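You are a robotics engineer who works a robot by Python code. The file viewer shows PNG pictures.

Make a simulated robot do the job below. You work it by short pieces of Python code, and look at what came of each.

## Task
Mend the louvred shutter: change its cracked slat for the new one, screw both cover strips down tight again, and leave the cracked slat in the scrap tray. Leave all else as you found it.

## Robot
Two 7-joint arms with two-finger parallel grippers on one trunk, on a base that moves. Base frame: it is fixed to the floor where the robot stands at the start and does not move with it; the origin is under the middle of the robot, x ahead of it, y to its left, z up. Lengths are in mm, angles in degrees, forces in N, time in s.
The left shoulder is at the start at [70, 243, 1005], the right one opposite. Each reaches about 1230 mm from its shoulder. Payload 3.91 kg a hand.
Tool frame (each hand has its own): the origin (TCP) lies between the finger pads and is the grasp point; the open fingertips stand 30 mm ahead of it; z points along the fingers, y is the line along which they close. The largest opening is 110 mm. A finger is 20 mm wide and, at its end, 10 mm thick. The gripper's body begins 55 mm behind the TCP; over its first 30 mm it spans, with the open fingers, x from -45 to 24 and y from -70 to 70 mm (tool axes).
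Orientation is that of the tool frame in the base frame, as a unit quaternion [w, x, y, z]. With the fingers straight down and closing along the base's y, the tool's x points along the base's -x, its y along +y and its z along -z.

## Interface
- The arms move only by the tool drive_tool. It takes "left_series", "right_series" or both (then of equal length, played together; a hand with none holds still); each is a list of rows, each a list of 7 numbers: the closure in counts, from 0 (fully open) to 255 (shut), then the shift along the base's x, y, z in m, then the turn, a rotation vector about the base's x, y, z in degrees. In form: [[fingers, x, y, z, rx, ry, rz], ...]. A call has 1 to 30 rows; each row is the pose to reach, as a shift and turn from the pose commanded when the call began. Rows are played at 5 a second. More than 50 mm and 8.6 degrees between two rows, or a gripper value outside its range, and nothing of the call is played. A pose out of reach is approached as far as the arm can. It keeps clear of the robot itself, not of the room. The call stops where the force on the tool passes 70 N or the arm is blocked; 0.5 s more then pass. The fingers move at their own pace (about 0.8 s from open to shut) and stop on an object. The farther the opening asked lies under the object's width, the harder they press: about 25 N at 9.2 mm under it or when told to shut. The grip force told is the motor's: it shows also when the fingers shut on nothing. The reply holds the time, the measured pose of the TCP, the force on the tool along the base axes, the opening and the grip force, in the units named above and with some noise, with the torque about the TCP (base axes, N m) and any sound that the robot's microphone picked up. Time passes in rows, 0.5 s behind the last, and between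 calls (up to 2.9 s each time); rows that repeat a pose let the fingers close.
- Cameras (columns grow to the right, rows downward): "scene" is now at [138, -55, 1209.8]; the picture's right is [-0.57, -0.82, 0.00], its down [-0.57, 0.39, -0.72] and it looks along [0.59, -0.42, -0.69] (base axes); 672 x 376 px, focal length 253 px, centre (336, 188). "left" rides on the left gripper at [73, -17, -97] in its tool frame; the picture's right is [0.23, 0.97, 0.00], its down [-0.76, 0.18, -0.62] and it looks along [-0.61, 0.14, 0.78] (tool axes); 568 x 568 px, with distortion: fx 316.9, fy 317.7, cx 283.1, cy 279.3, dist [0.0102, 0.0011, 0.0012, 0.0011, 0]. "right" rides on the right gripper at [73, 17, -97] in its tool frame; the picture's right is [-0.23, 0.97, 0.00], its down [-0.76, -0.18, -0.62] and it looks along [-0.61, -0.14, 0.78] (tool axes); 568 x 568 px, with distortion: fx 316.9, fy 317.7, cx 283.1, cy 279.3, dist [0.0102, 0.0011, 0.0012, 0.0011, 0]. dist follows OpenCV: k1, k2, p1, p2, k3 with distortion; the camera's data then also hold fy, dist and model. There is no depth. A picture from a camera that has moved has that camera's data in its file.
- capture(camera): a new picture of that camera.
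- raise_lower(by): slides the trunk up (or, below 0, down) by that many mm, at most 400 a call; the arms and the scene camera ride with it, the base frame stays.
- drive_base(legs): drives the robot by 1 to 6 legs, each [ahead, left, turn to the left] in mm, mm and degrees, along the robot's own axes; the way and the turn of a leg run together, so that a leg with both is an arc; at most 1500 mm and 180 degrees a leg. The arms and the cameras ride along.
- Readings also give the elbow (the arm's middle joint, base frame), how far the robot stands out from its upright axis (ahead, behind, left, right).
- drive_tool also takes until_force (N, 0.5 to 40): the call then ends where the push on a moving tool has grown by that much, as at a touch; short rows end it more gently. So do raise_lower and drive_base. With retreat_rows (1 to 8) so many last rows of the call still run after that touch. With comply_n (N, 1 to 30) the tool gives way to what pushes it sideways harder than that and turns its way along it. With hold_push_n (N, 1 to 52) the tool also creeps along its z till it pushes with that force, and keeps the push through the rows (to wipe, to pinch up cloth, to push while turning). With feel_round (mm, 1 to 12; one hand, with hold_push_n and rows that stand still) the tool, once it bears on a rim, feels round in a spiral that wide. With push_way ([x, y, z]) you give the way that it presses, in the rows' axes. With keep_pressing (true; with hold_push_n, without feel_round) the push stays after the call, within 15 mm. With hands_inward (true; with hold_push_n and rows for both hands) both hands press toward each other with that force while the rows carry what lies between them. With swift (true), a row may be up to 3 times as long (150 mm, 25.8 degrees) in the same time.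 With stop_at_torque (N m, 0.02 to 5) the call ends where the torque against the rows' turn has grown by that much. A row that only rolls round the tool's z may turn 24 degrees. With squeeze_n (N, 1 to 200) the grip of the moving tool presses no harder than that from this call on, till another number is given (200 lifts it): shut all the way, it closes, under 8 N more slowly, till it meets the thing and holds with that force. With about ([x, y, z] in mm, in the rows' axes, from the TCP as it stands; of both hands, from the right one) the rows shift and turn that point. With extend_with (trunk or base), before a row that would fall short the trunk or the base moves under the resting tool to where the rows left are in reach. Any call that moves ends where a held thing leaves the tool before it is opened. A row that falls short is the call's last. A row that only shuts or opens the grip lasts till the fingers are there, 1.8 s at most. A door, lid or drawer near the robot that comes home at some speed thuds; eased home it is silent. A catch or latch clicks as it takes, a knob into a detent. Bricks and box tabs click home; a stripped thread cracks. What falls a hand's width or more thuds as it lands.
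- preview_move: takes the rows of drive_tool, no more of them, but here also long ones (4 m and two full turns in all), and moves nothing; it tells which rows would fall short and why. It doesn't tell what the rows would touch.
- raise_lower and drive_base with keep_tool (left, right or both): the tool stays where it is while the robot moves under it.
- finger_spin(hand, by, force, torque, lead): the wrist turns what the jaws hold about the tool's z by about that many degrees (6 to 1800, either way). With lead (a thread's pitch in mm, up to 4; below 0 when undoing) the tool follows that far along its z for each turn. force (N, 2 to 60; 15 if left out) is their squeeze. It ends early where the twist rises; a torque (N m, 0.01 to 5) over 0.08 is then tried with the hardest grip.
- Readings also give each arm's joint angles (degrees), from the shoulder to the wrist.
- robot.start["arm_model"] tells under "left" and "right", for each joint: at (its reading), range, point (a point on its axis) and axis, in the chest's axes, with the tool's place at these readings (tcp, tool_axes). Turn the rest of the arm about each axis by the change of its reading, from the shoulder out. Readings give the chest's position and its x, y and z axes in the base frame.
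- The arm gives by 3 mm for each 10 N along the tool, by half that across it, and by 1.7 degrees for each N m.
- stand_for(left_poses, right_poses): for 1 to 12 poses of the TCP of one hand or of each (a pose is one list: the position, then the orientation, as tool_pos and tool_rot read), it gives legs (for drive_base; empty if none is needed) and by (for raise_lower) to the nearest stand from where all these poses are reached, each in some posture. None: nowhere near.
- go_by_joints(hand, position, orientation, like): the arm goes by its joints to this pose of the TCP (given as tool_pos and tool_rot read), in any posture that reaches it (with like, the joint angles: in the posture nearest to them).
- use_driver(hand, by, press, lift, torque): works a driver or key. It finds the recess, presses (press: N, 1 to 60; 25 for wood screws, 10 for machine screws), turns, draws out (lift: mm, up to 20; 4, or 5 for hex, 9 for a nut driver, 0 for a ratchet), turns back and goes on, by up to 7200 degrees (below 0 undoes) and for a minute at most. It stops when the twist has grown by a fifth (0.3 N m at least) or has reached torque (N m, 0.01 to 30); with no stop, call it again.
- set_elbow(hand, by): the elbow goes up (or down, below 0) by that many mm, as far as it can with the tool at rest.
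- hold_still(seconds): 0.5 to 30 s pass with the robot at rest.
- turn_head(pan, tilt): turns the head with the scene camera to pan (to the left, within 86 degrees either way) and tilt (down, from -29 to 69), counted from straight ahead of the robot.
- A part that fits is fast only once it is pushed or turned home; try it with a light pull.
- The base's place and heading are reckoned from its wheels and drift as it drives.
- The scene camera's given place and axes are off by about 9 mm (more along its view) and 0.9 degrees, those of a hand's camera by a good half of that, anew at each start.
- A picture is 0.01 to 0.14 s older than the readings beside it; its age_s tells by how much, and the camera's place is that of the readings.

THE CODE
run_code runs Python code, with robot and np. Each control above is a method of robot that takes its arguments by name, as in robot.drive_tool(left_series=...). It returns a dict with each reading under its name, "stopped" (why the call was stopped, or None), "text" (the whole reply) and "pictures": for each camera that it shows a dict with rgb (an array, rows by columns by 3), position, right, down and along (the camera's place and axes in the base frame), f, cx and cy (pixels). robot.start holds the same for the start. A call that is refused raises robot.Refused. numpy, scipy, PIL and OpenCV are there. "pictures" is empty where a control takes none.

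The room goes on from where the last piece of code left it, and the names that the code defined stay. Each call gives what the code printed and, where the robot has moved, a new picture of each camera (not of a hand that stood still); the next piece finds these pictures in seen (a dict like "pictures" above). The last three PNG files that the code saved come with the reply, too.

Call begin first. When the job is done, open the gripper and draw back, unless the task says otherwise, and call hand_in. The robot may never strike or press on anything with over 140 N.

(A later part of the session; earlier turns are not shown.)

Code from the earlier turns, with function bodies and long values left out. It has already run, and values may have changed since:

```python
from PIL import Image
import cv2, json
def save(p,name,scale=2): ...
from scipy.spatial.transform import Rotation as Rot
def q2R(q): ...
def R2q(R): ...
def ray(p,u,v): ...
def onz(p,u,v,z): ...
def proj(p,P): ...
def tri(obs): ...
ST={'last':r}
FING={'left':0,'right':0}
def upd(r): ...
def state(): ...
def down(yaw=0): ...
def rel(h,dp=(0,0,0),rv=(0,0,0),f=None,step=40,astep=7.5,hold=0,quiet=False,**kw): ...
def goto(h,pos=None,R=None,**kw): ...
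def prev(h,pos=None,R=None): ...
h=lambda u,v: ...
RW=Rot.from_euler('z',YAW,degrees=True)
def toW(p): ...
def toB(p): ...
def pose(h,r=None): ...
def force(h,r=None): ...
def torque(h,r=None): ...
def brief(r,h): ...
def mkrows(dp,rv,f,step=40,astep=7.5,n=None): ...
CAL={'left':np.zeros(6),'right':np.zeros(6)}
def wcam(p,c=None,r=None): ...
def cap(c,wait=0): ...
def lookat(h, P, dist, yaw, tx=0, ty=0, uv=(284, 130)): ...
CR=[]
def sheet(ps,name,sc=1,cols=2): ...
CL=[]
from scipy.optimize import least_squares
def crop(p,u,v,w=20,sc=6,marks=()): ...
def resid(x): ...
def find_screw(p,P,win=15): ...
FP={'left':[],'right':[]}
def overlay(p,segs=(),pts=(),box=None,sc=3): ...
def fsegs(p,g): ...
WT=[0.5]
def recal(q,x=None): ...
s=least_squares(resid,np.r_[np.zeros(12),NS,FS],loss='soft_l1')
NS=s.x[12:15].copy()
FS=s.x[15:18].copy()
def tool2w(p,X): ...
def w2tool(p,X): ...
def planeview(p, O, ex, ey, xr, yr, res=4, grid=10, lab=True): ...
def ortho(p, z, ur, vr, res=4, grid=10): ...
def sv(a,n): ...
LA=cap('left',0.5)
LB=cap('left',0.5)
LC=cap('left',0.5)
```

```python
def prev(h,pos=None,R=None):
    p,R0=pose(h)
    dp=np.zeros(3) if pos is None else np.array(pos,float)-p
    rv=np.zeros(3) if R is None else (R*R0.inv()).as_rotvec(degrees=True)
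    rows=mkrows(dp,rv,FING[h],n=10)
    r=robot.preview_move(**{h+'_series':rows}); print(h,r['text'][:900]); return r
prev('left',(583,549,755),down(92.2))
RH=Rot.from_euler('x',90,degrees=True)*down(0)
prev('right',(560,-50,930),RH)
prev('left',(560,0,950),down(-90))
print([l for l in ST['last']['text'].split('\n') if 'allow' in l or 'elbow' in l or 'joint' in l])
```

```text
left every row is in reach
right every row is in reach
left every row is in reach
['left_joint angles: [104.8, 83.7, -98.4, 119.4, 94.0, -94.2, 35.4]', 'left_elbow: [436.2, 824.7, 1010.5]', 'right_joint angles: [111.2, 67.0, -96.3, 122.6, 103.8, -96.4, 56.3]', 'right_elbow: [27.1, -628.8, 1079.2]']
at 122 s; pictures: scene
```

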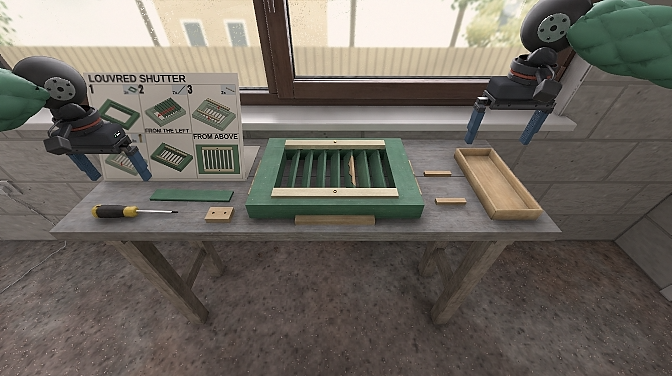

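```python
def est(h,wait=0.5):
    p=cap(h,wait); ST['pic_'+h]=p; return p['tool_est']
def gofine(h,pos,R,tol=0.7,it=3,first=True,**kw):
    if first:
        r=goto(h,pos,R,quiet=True,**kw)
        if r['stopped']: return None
    for i in range(it):
        t,Re=est(h); dp=np.array(pos,float)-t; rv=(R*Re.inv()).as_rotvec(degrees=True)
        if (np.linalg.norm(dp)<tol and np.linalg.norm(rv)<0.35) or i==it-1: break
        r=rel(h,dp*0.85,rv*0.85,quiet=True)
        if r['stopped']: return None
    print(h,'at',t.round(1).tolist(),'err',dp.round(1).tolist(),rv.round(2).tolist(),'F',force(h).round(1).tolist(),'gap',ST['last'][h+'_finger_gap'])
    return ST['pic_'+h]
def cnt(gap): return float(np.clip(255*(1-gap/110),0,255))
FING['left']=cnt(56)
p=gofine('left',(583.3,549,810),down(92.2)); LD=p
print(ST['last']['left_joint angles'])
sv(ortho(p,736,(540,630),(400,660),5),'a.png')
print(tri([(LA,295,143),(LB,1015-568,109),(LC,1277-1136,101)]))
```

```text
left at [584.0, 549.4, 811.4] err [-0.7, -0.4, -1.4] [-0.18, 0.14, 0.21] F [-0.8, -0.1, -0.5] gap 55.6
[98.5, 87.0, -97.5, 119.7, 90.4, -90.4, 124.4]
(array([588.531, 429.029, 726.297]), [0.16, 0.06, 0.17])
at 128 s; pictures: scene, left, a.png
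```

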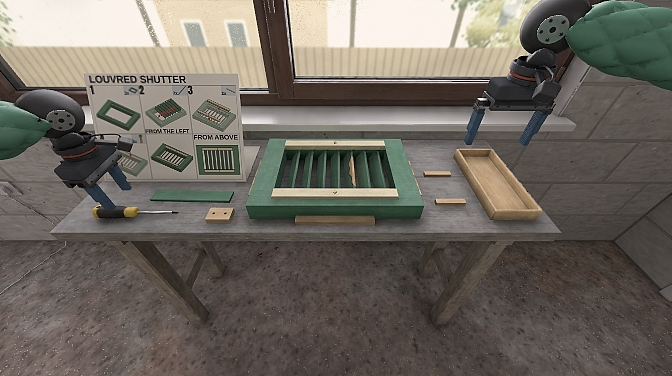

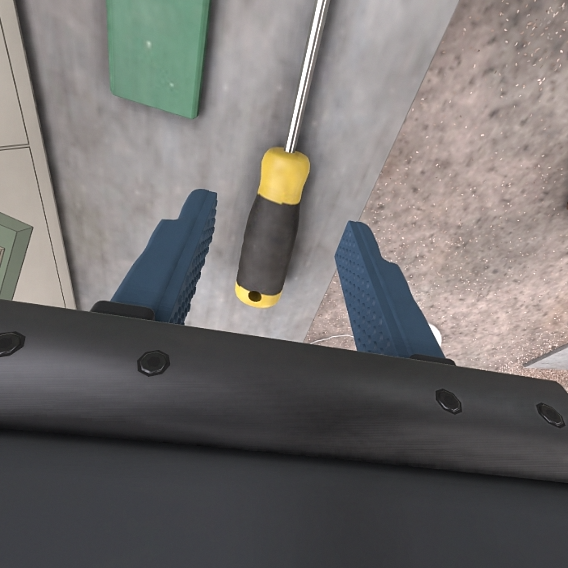

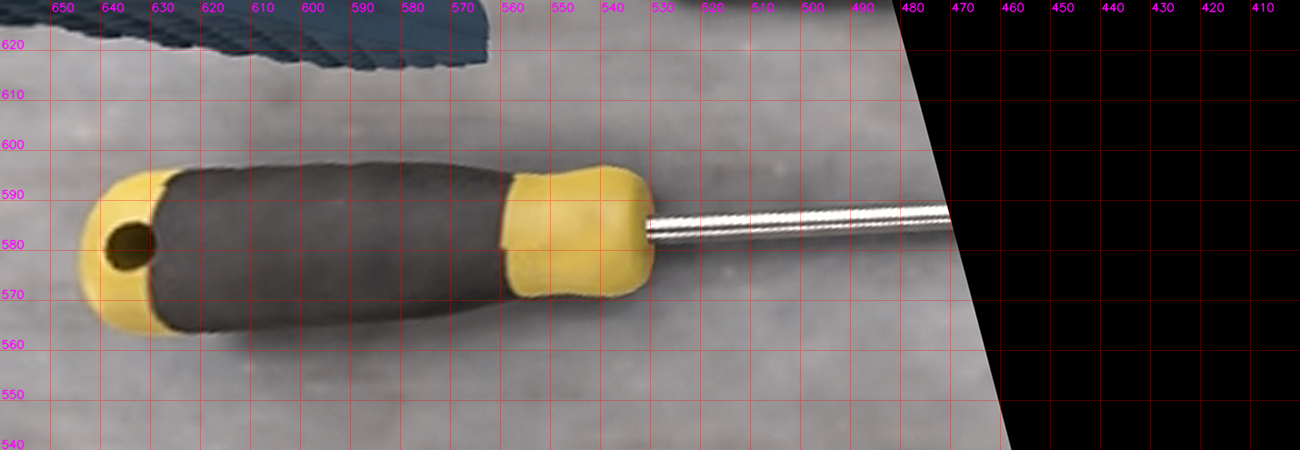

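```python
r=rel('left',(-0.7,-0.4,-45))
r=rel('left',(0,0,-18),step=2,until_force=3)
t,Re=est('left'); print(t, force('left'))
```

```text
left t 129.1 pos [583.0, 548.9, 765.8] z [0.002, 0.003, -1.0] y [-0.999, -0.034, -0.002] F [-0.9, -0.4, -0.5] T [0.02, 0.02, 0.04] gap 55.6 grip 0.0 stopped None
left t 131.7 pos [582.3, 548.7, 750.3] z [0.002, 0.003, -1.0] y [-0.999, -0.034, -0.002] F [0.0, -0.6, 0.0] T [-0.01, 0.02, -0.01] gap 55.6 grip 0.1 stopped stopped in row 9 (left hand): the force on the tool changed by as much as was asked; the commanded pose now lies on the row's line, as far along as the tool got
   ["stopped in row 9 (left hand): the force on the tool changed by as much as was asked; the commanded pose now lies on the row's line, as far along as the tool got"]
[582.183 548.708 749.943] [0.115 0.259 0.4  ]
at 132 s; pictures: scene, left
```

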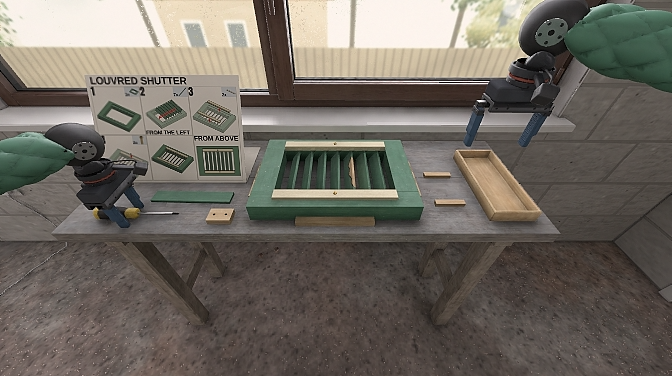

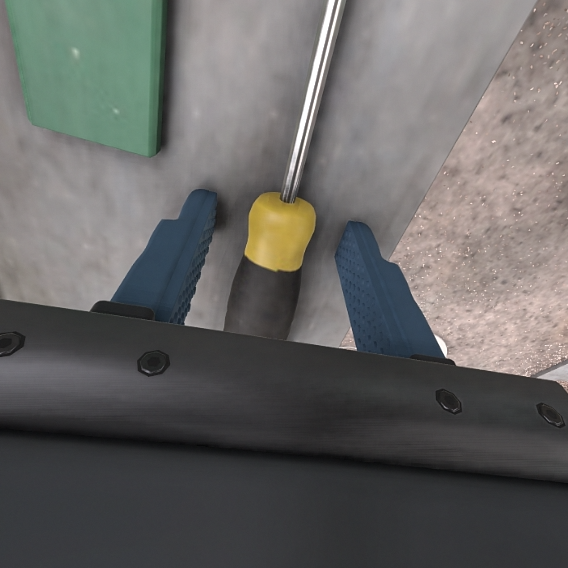

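```python
TZ=720
rel('left',(1,0,2))
r=rel('left',f=cnt(34),hold=1)
r=rel('left',f=255,hold=4)
DRV_PICK=est('left'); print(DRV_PICK[0])
r=rel('left',(0,0,15),step=5)
r=rel('left',(0,0,130))
LE=cap('left',0.5)
```

```text
left t 132.6 pos [583.1, 550.4, 751.6] z [0.002, 0.003, -1.0] y [-0.999, -0.034, -0.002] F [0.3, -1.1, 0.0] T [0.04, -0.0, -0.04] gap 55.6 grip 0.0 stopped None
left t 133.4 pos [583.0, 550.4, 751.7] z [0.001, -0.006, -1.0] y [-0.999, -0.036, -0.001] F [-0.2, 0.5, -0.1] T [0.02, 0.02, -0.01] gap 33.6 grip 0.0 stopped None
left t 134.8 pos [582.9, 550.1, 751.4] z [-0.001, 0.003, -1.0] y [-0.999, -0.036, 0.0] F [-0.3, 0.4, 1.2] T [0.03, 0.0, -0.01] gap 26.6 grip 25.0 stopped None
[582.931 549.803 751.572]
left t 136.2 pos [583.3, 548.6, 768.5] z [-0.001, 0.003, -1.0] y [-0.999, -0.036, 0.0] F [0.7, 0.1, -0.5] T [0.01, -0.02, -0.01] gap 26.6 grip 24.8 stopped None
left t 137.5 pos [584.0, 550.8, 894.7] z [-0.001, 0.003, -1.0] y [-0.999, -0.036, 0.0] F [0.9, -0.6, -1.2] T [0.01, 0.0, 0.01] gap 26.6 grip 25.4 stopped None
at 138 s; pictures: scene, left
```

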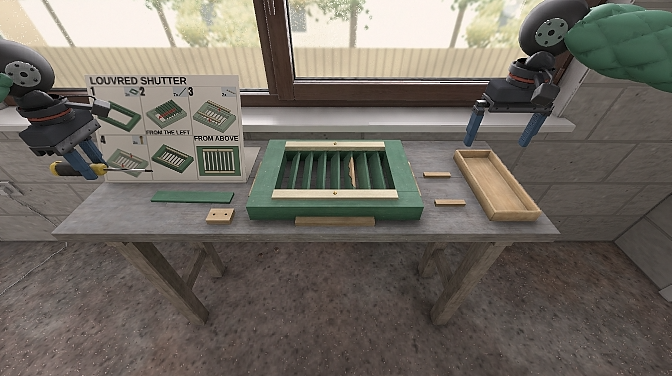

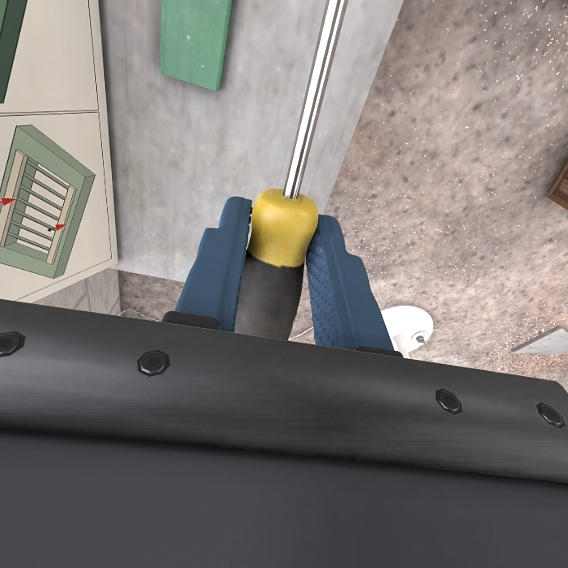

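```python
goto('left',(590,330,940),down(0))
p=gofine('left',(600,120,940),down(-90))
goto('right',(600,-200,925),RH)
p=gofine('right',(600,-30,925),RH); RA=p
print(ST['last']['right_joint angles'],ST['last']['right_elbow'])
LF=cap('left',0.5)
save(RA,'a.png')
```

```text
left t 141.6 pos [589.9, 329.1, 941.4] z [-0.008, -0.001, -1.0] y [-0.004, 1.0, -0.001] F [0.1, 0.5, -0.9] T [-0.05, -0.02, 0.0] gap 26.6 grip 25.5 stopped None
left at [599.0, 120.3, 939.9] err [1.0, -0.3, 0.1] [0.02, 0.11, 0.01] F [0.9, -0.4, -1.4] gap 26.4
right t 151.0 pos [599.4, -199.1, 923.6] z [0.0, 1.0, -0.006] y [0.003, 0.006, 1.0] F [-0.3, -0.4, -0.9] T [0.05, 0.01, 0.0] gap 109.9 grip 0.0 stopped None
right at [599.6, -29.4, 925.7] err [0.4, -0.6, -0.7] [-0.21, 0.13, -0.04] F [-0.3, 0.2, 0.0] gap 109.9
[54.2, 53.1, -56.4, 128.3, 133.7, -27.1, 34.5] [115.7, -588.5, 810.4]
at 155 s; pictures: scene, right, left, a.png
```

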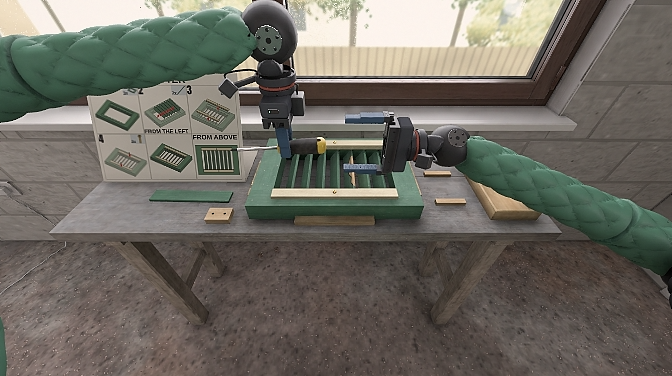

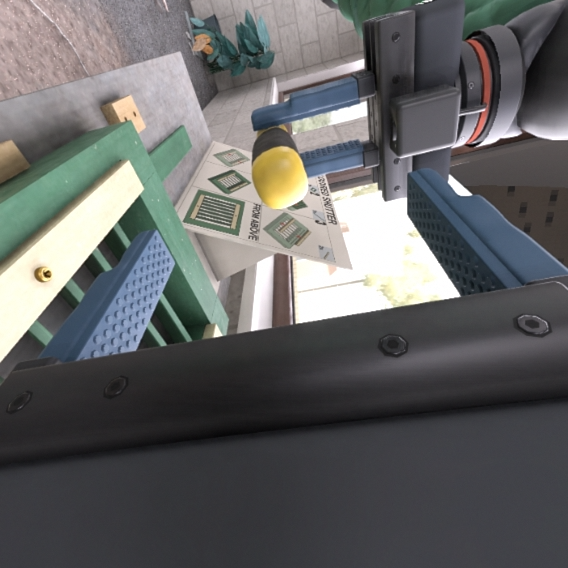

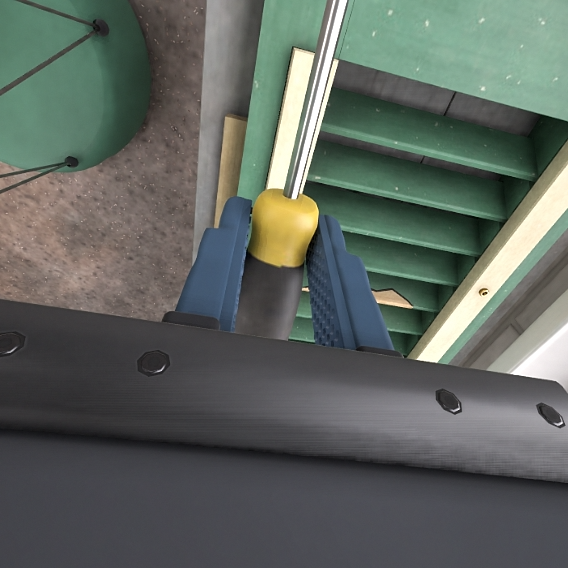

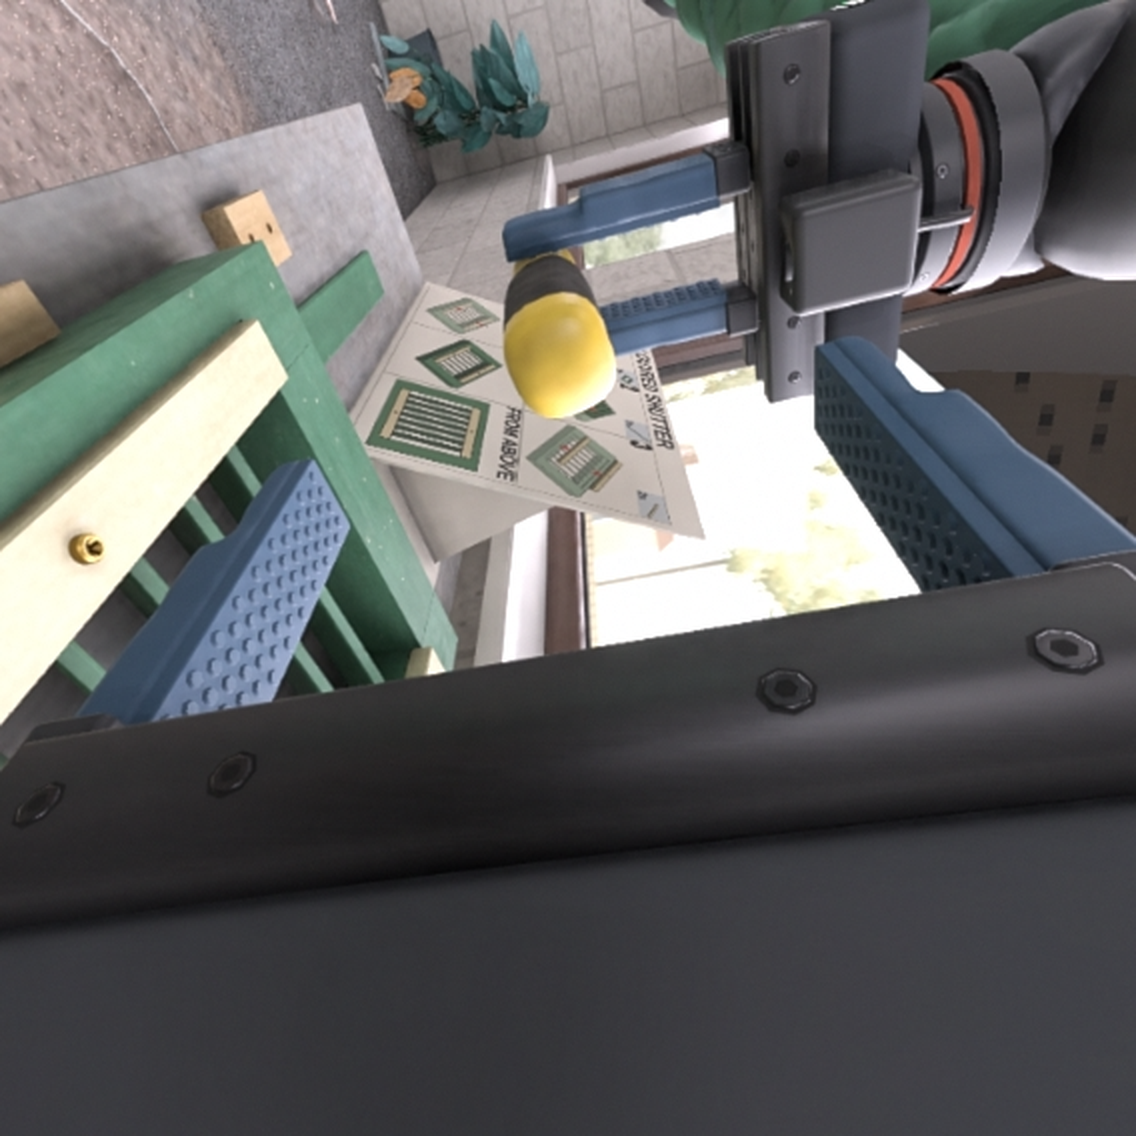

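```python
goto('right',(490,-30,925),RH,quiet=True)
goto('right',(490,60,925),Rot.from_euler('z',-25,degrees=True)*RH); RB=cap('right',0.5); LF=cap('left')
print(LF['tool_est'][0])
sv(np.vstack([planeview(RB,(599.3,0,0),(0,1,0),(0,0,1),(260,10),(960,890),6,5),planeview(LF,(0,0,924),(0,1,0),(1,0,0),(260,10),(630,570),6,5)]),'a.png')
```

```text
right t 158.9 pos [492.7, 2.9, 926.8] z [0.16, 0.987, -0.004] y [0.008, 0.002, 1.0] F [-0.3, 0.8, 0.0] T [-0.01, -0.01, 0.0] gap 109.9 grip 0.0 stopped None
   ['right hand out of reach, approached as far as the arm can: row 2 (row 2: joint 4 at its end (1 is at the shoulder); short by 12.0 mm and 3.0 degrees)']
[599.931 120.888 940.372]
at 159 s; pictures: scene, right, a.png
```

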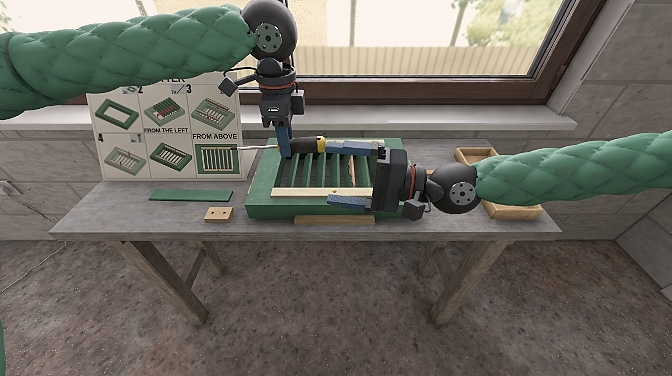

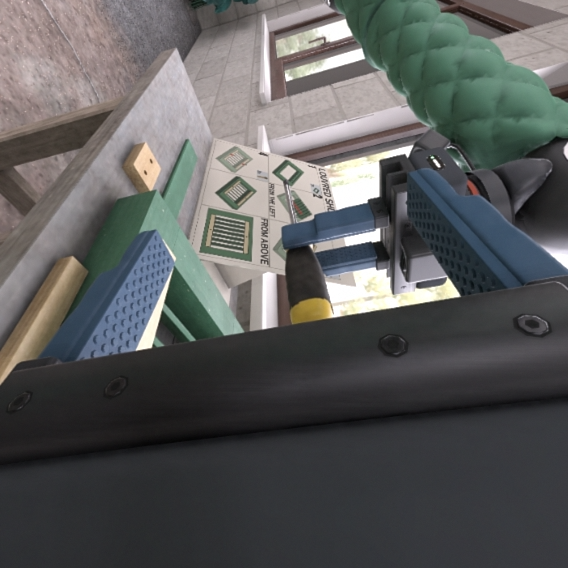

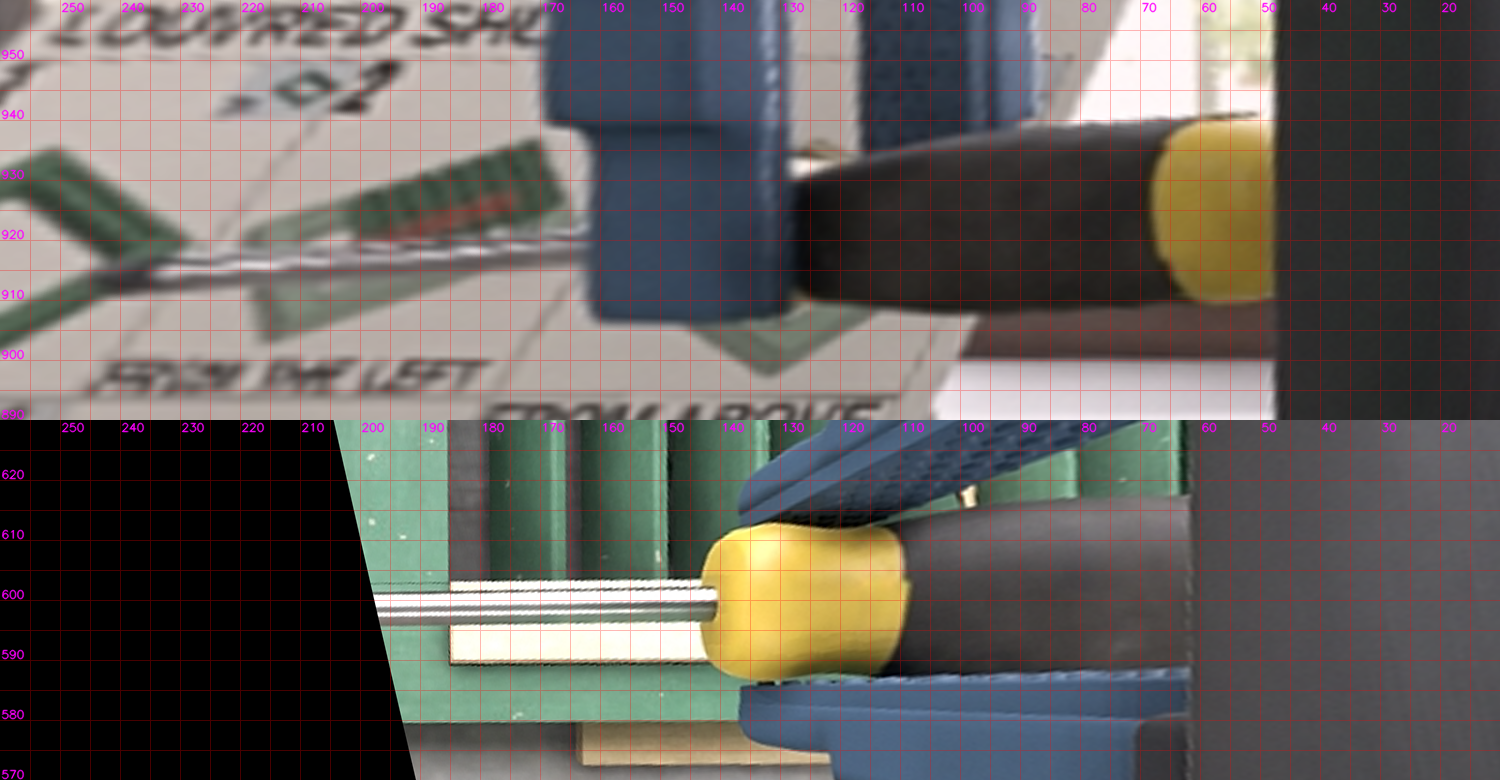

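```python
def frame(z,y):
    z=np.array(z,float); z/=np.linalg.norm(z); y=np.array(y,float); y-=z*(y@z); y/=np.linalg.norm(y)
    return Rot.from_matrix(np.array([np.cross(y,z),y,z]).T)
ax=np.array([-0.008,0.998,-0.068]); ax/=np.linalg.norm(ax)
RG=frame(ax,(0,0,1)); G=np.array([600.7,83,923.7])
goto('right',(500,-30,930),RH,quiet=True)
FING['right']=cnt(50)
p=gofine('right',G-ax*95,RG)
rel('right',ax*55,step=8,until_force=4)
p=gofine('right',G-ax*40,RG,first=False); LF=cap('left')
sv(np.vstack([planeview(p,(600.5,0,0),(0,1,0),(0,0,1),(160,0),(960,890),6,5),planeview(LF,(0,0,924),(0,1,0),(1,0,0),(160,0),(630,570),6,5)]),'a.png')
```

```text
right at [602.0, -11.6, 930.2] err [-0.5, -0.2, -0.0] [0.11, 0.05, -0.09] F [1.0, -0.0, -0.1] gap 50.1
right t 167.4 pos [601.3, 40.6, 925.2] z [-0.01, 0.997, -0.07] y [-0.002, 0.07, 0.998] F [0.2, -0.3, 0.1] T [0.01, -0.01, 0.0] gap 50.1 grip 0.0 stopped None
right at [598.9, 43.6, 926.2] err [2.1, -0.5, 0.2] [-0.18, 0.1, 0.02] F [0.4, 0.4, -0.3] gap 50.1
at 171 s; pictures: scene, right, a.png
```

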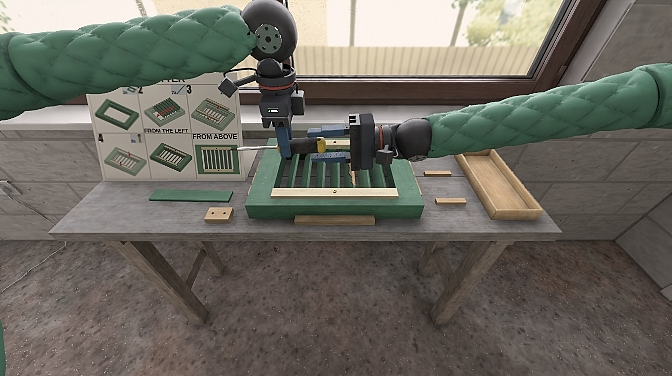

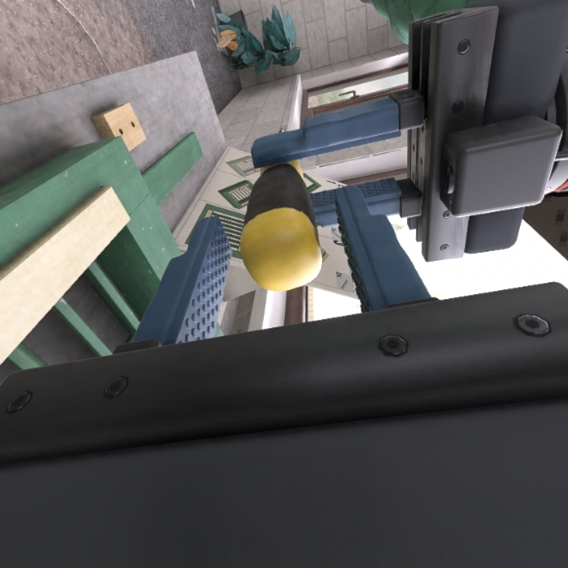

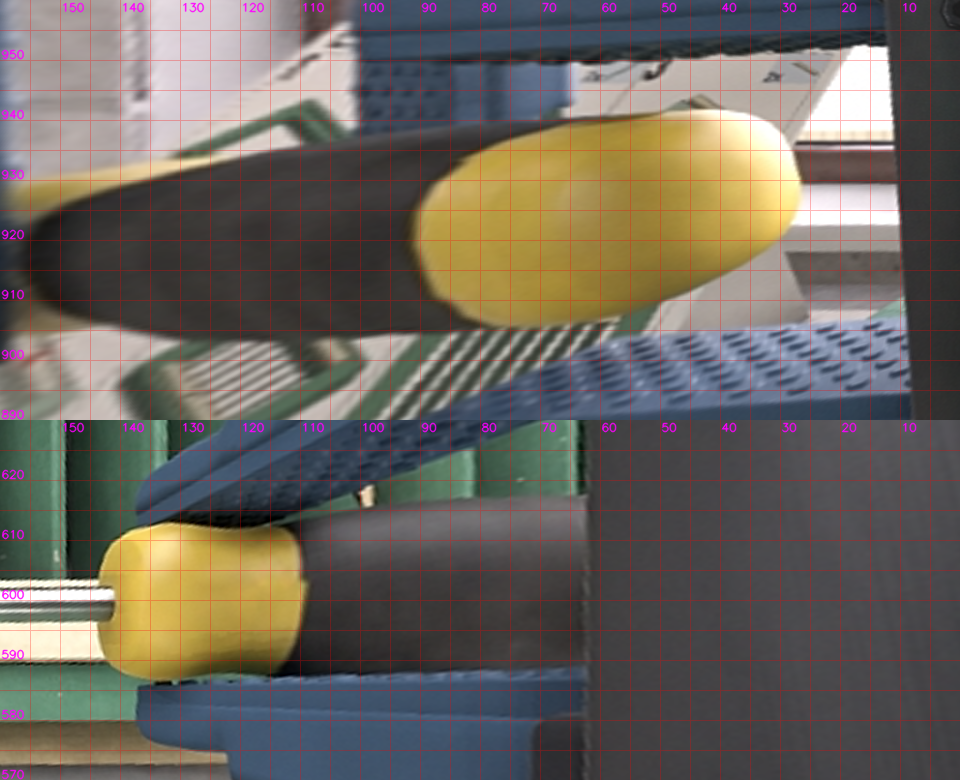

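```python
rel('right',ax*39+np.array([1.3,0,0]),step=5,until_force=4)
t,Re=est('right'); p=ST['pic_right']; print(t); LF=cap('left'); print(LF['tool_est'][0])
S=fsegs(p,50)
sv(np.hstack([overlay(LF,S,box=(180,160,400,370),sc=4),overlay(p,fsegs(LF,26.5)+[(G,G+ax*160)],box=(180,120,400,330),sc=4)]),'a.png')
```

```text
right t 172.7 pos [599.1, 82.1, 924.4] z [-0.007, 0.998, -0.066] y [-0.001, 0.066, 0.998] F [-0.0, -0.5, 0.7] T [0.0, -0.01, 0.01] gap 50.1 grip 0.0 stopped None
[598.962  82.802 924.808]
[598.833 122.669 940.305]
at 173 s; pictures: scene, right, a.png
```

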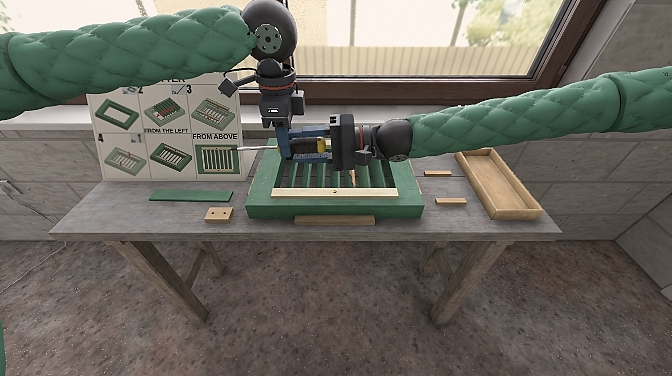

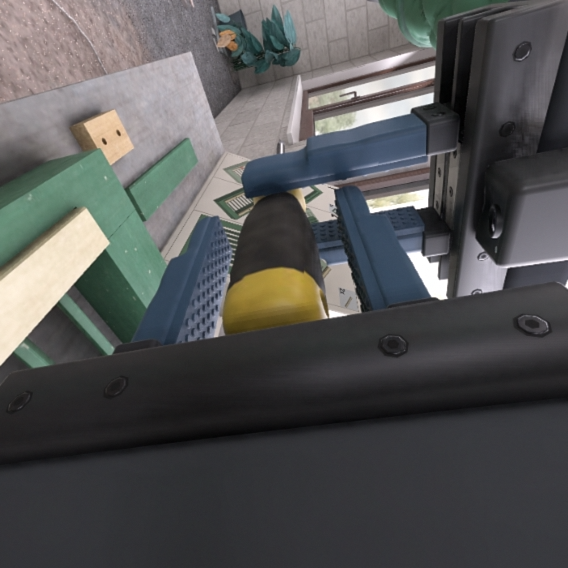

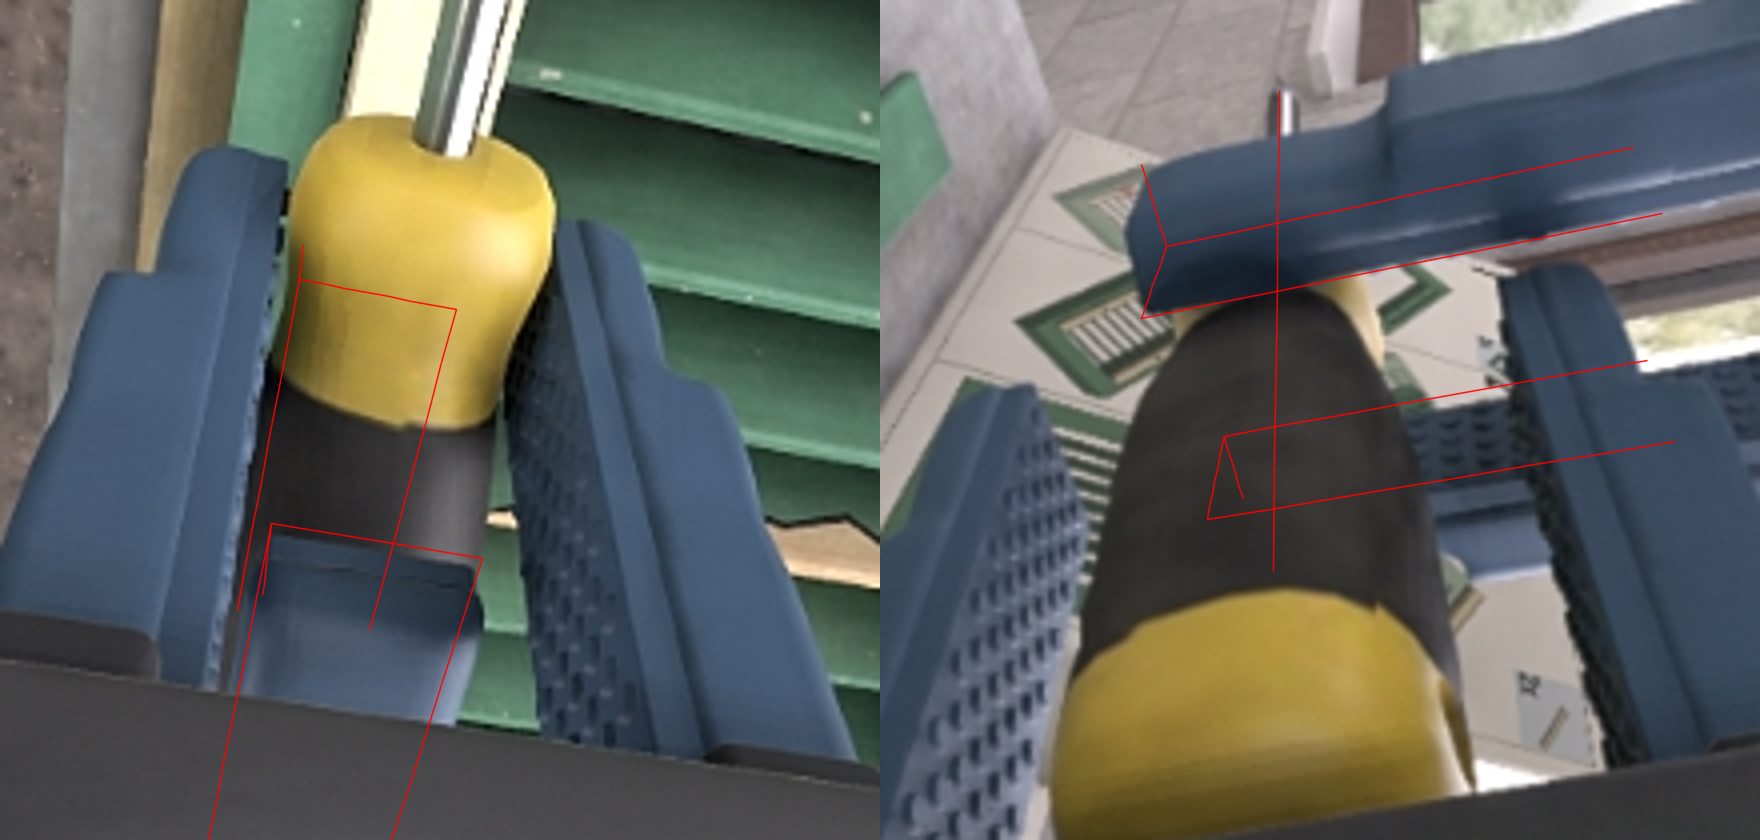

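```python
rel('right',(0.7,0,-1.0))
r=rel('right',f=cnt(38),hold=1)
r=rel('right',f=255,hold=4); print('left F',force('left'))
HO={'right':est('right'),'left':est('left')}; print(HO['right'][0],HO['left'][0])
r=rel('left',f=cnt(50),hold=3)
r=rel('left',(0,10,70),step=15)
RC=cap('right',0.5); LG=cap('left')
save(RC,'a.png')
```

```text
right t 173.6 pos [600.5, 80.6, 924.2] z [-0.007, 0.998, -0.066] y [-0.004, 0.065, 0.998] F [0.2, -0.2, 0.3] T [0.01, 0.03, 0.03] gap 50.1 grip 0.1 stopped None
right t 174.4 pos [600.8, 80.6, 923.9] z [-0.007, 0.998, -0.067] y [-0.001, 0.067, 0.998] F [0.6, 0.4, -0.1] T [0.04, -0.02, 0.03] gap 38.1 grip 0.0 stopped None
right t 176.0 pos [600.0, 80.5, 923.7] z [-0.008, 0.998, -0.067] y [-0.003, 0.067, 0.998] F [0.5, -0.9, 0.9] T [0.04, 0.04, 0.01] gap 29.0 grip 24.8 stopped None
left F [ 0.18  -0.466 -2.6  ]
[600.112  81.567 924.23 ] [598.853 122.63  940.095]
left t 178.9 pos [599.2, 119.9, 939.4] z [0.001, -0.003, -1.0] y [1.0, 0.001, 0.001] F [-0.3, -0.3, -0.3] T [-0.01, -0.0, -0.01] gap 50.5 grip 0.1 stopped None
left t 180.4 pos [598.8, 130.4, 1011.0] z [0.004, -0.001, -1.0] y [1.0, -0.002, 0.004] F [0.7, -0.4, 0.4] T [0.01, -0.03, 0.03] gap 50.5 grip 0.1 stopped None
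at 181 s; pictures: scene, right, left, a.png
```

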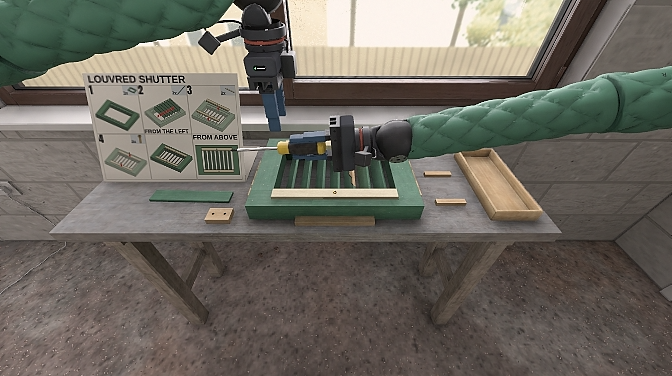

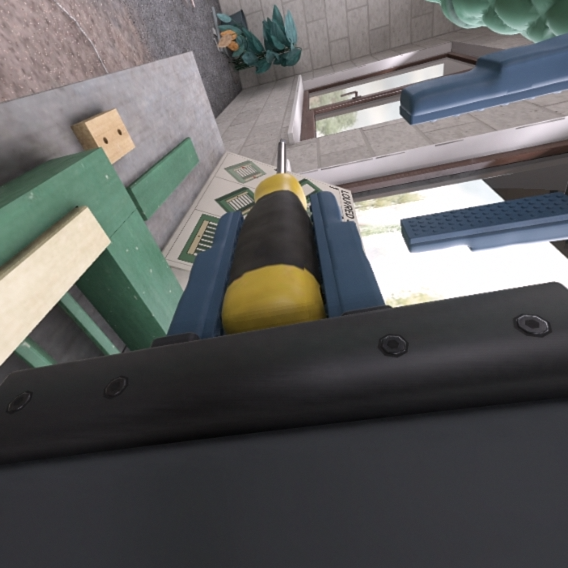

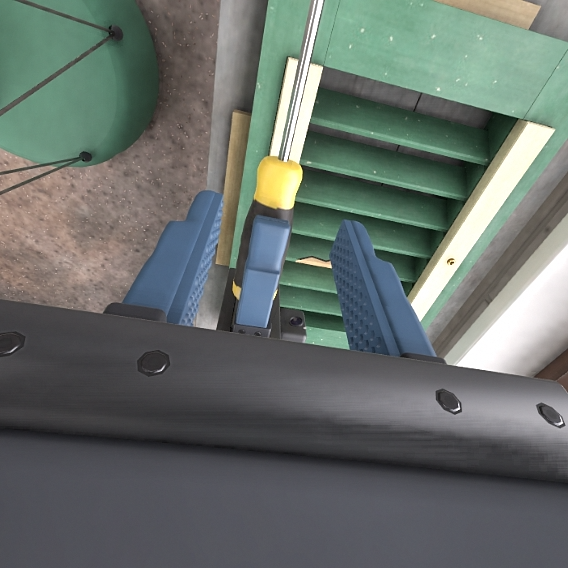

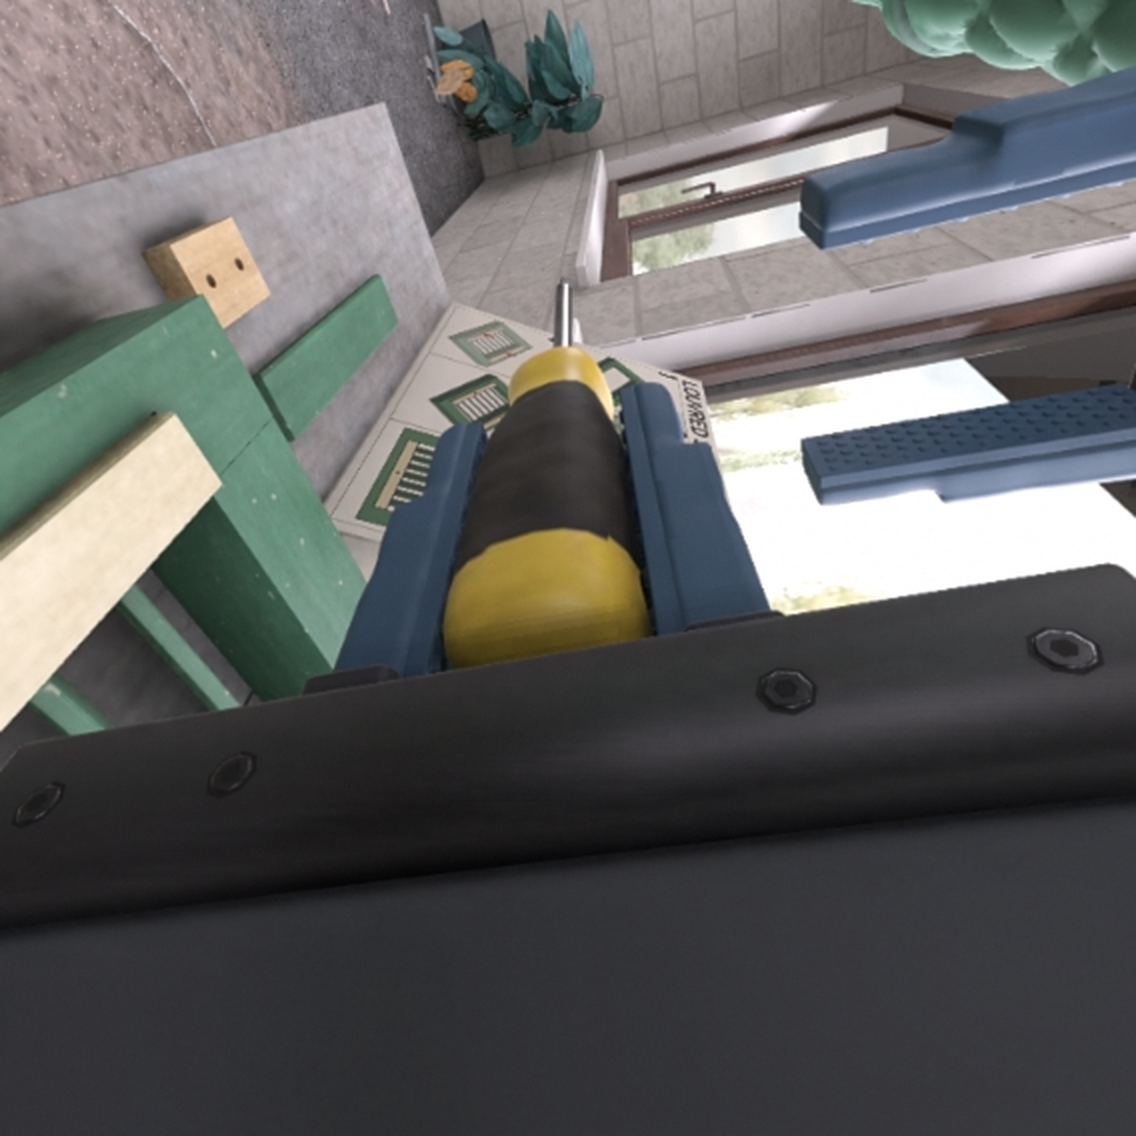

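```python
goto('left',(600,225,1011),down(-90),quiet=True); LG=cap('left',0.5); RC=cap('right')
tipg=tool2w(RC,(0,0,160))
u,v=proj(LG,tipg)[0]; u2,v2=proj(RC,tipg)[0]; print(u,v,u2,v2)
sv(np.hstack([crop(LG,u,v,30,12,[(u,v)]),crop(RC,u2,v2,30,12,[(u2,v2)])]),'a.png')
```

```text
283.6284121764793 143.04711743818928 280.73258295348904 139.65544623135344
at 183 s; pictures: scene, left, a.png
```

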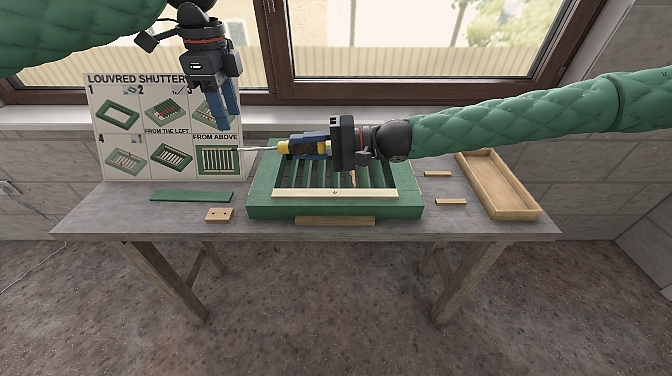

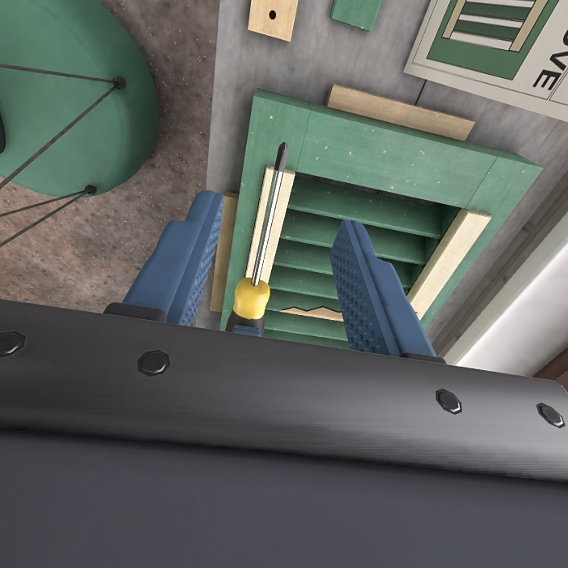

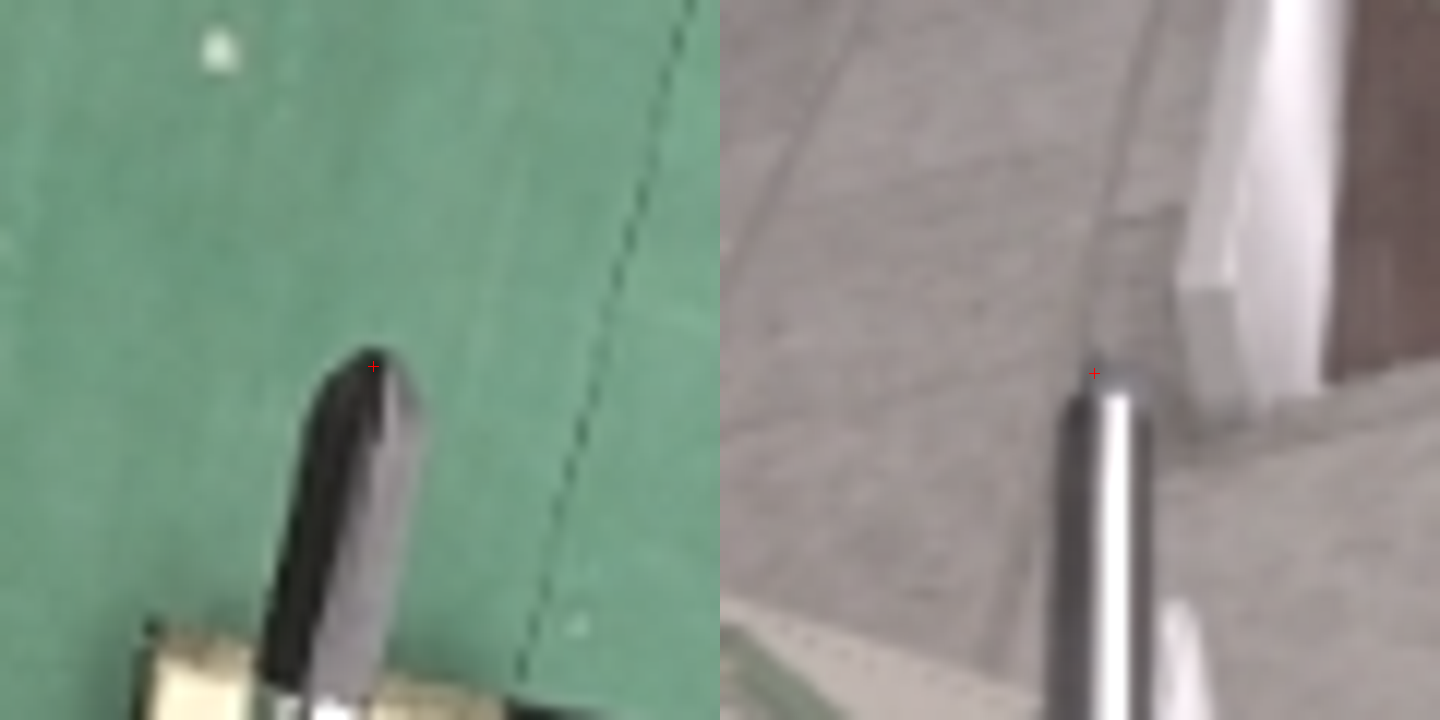

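```python
X,e=tri([(LG,284.0,141.4),(RC,281.9,139.2)]); TIP=w2tool(RC,X); print(TIP,e)
goto('left',(580,380,1000),down(-90),quiet=True)
goto('right',(605,40,990),RG,quiet=True)
goto('right',(612,20,990),down(0))
pl,Rl=lookat('left',NS+[0,0,10],270,-90,0,-50,(284,140)); print(pl,Rl.as_matrix()[:,2],pl+Rl.apply([73,-17,-97]))
prev('left',pl,Rl)
print(ST['last']['right_joint angles'],ST['last']['right_elbow'])
```

```text
[ -0.052   0.879 161.055] [0.1, 0.1]
right t 188.1 pos [608.2, 33.0, 990.2] z [-0.004, 0.743, -0.669] y [-0.006, 0.669, 0.743] F [0.9, 0.0, -0.6] T [-0.06, 0.01, -0.03] gap 29.0 grip 25.3 stopped None
   ['right hand out of reach, approached as far as the arm can: row 6 (row 6: joint 3, 7 at its end (1 is at the shoulder); short by 2.0 mm and 5.0 degrees)']
[613.23  142.839 898.236] [ 0.    -0.766 -0.643] [596.23  264.068 904.665]
left every row is in reach
[150.3, 22.7, -146.9, 123.8, 28.5, 25.9, 172.3] [174.0, -373.2, 1420.3]
at 188 s; pictures: scene, right, left
```

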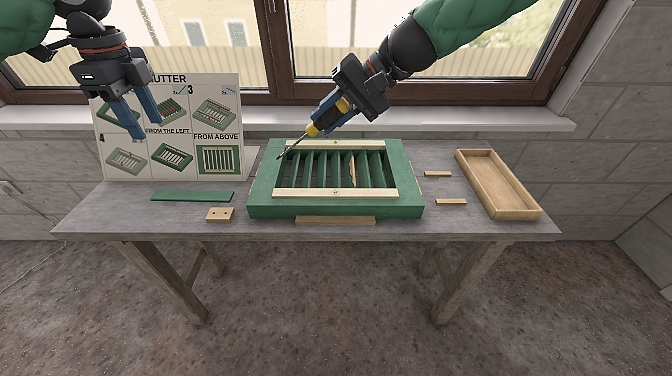

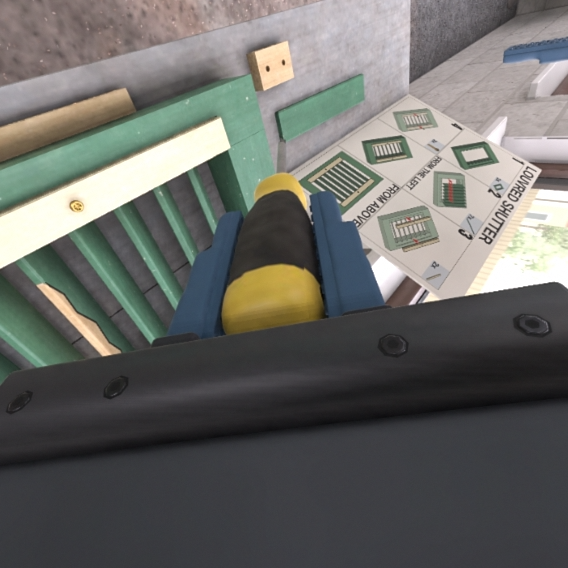

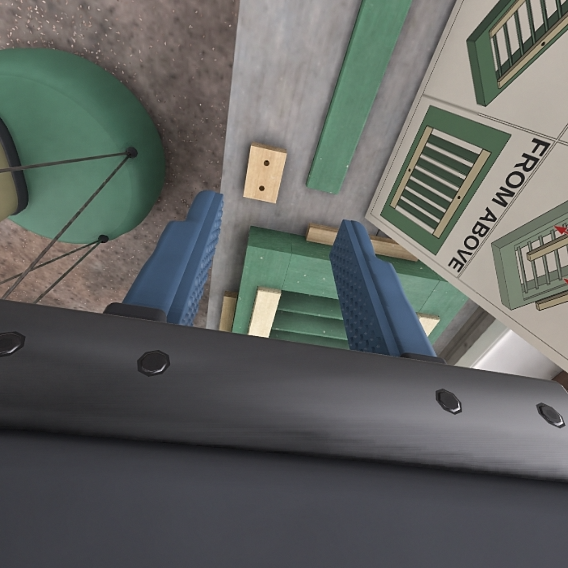

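```python
def gj(h,pos,R,like=None):
    kw={} if like is None else {'like':like}
    r=upd(robot.go_by_joints(hand=h,position=toB(pos).tolist(),orientation=[float(x) for x in R2q(RW*R)],**kw)); brief(r,h); print(r[h+'_joint angles']); return r
rel('right',(0,-130,70))
r=gj('right',(600,-100,1060),down(0),[100,50,-80,120,100,-100,70])
```

```text
right t 188.8 pos [608.3, 27.8, 991.7] z [0.001, 0.749, -0.663] y [-0.011, 0.663, 0.749] F [-0.9, -0.2, -1.6] T [-0.02, 0.03, 0.0] gap 29.0 grip 24.8 stopped None
   ['right hand out of reach, approached as far as the arm can: row 1 (row 1: joint 3, 7 at its end (1 is at the shoulder); short by 33.0 mm and 0.0 degrees)']
Traceback (most recent call last):
  File "code31", line 6, in <module>
    r=gj('right',(600,-100,1060),down(0),[100,50,-80,120,100,-100,70])
  File "code31", line 4, in gj
    r=upd(robot.go_by_joints(hand=h,position=toB(pos).tolist(),orientation=[float(x) for x in R2q(RW*R)],**kw)); brief(r,h); print(r[h+'_joint angles']); return r
          ~~~~~~~~~~~~~~~~~~^^^^^^^^^^^^^^^^^^^^^^^^^^^^^^^^^^^^^^^^^^^^^^^^^^^^^^^^^^^^^^^^^^^^^^^^^^^^^^^^^^
Refused: it found no way there; nothing moved
at 189 s; pictures: scene, right
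```

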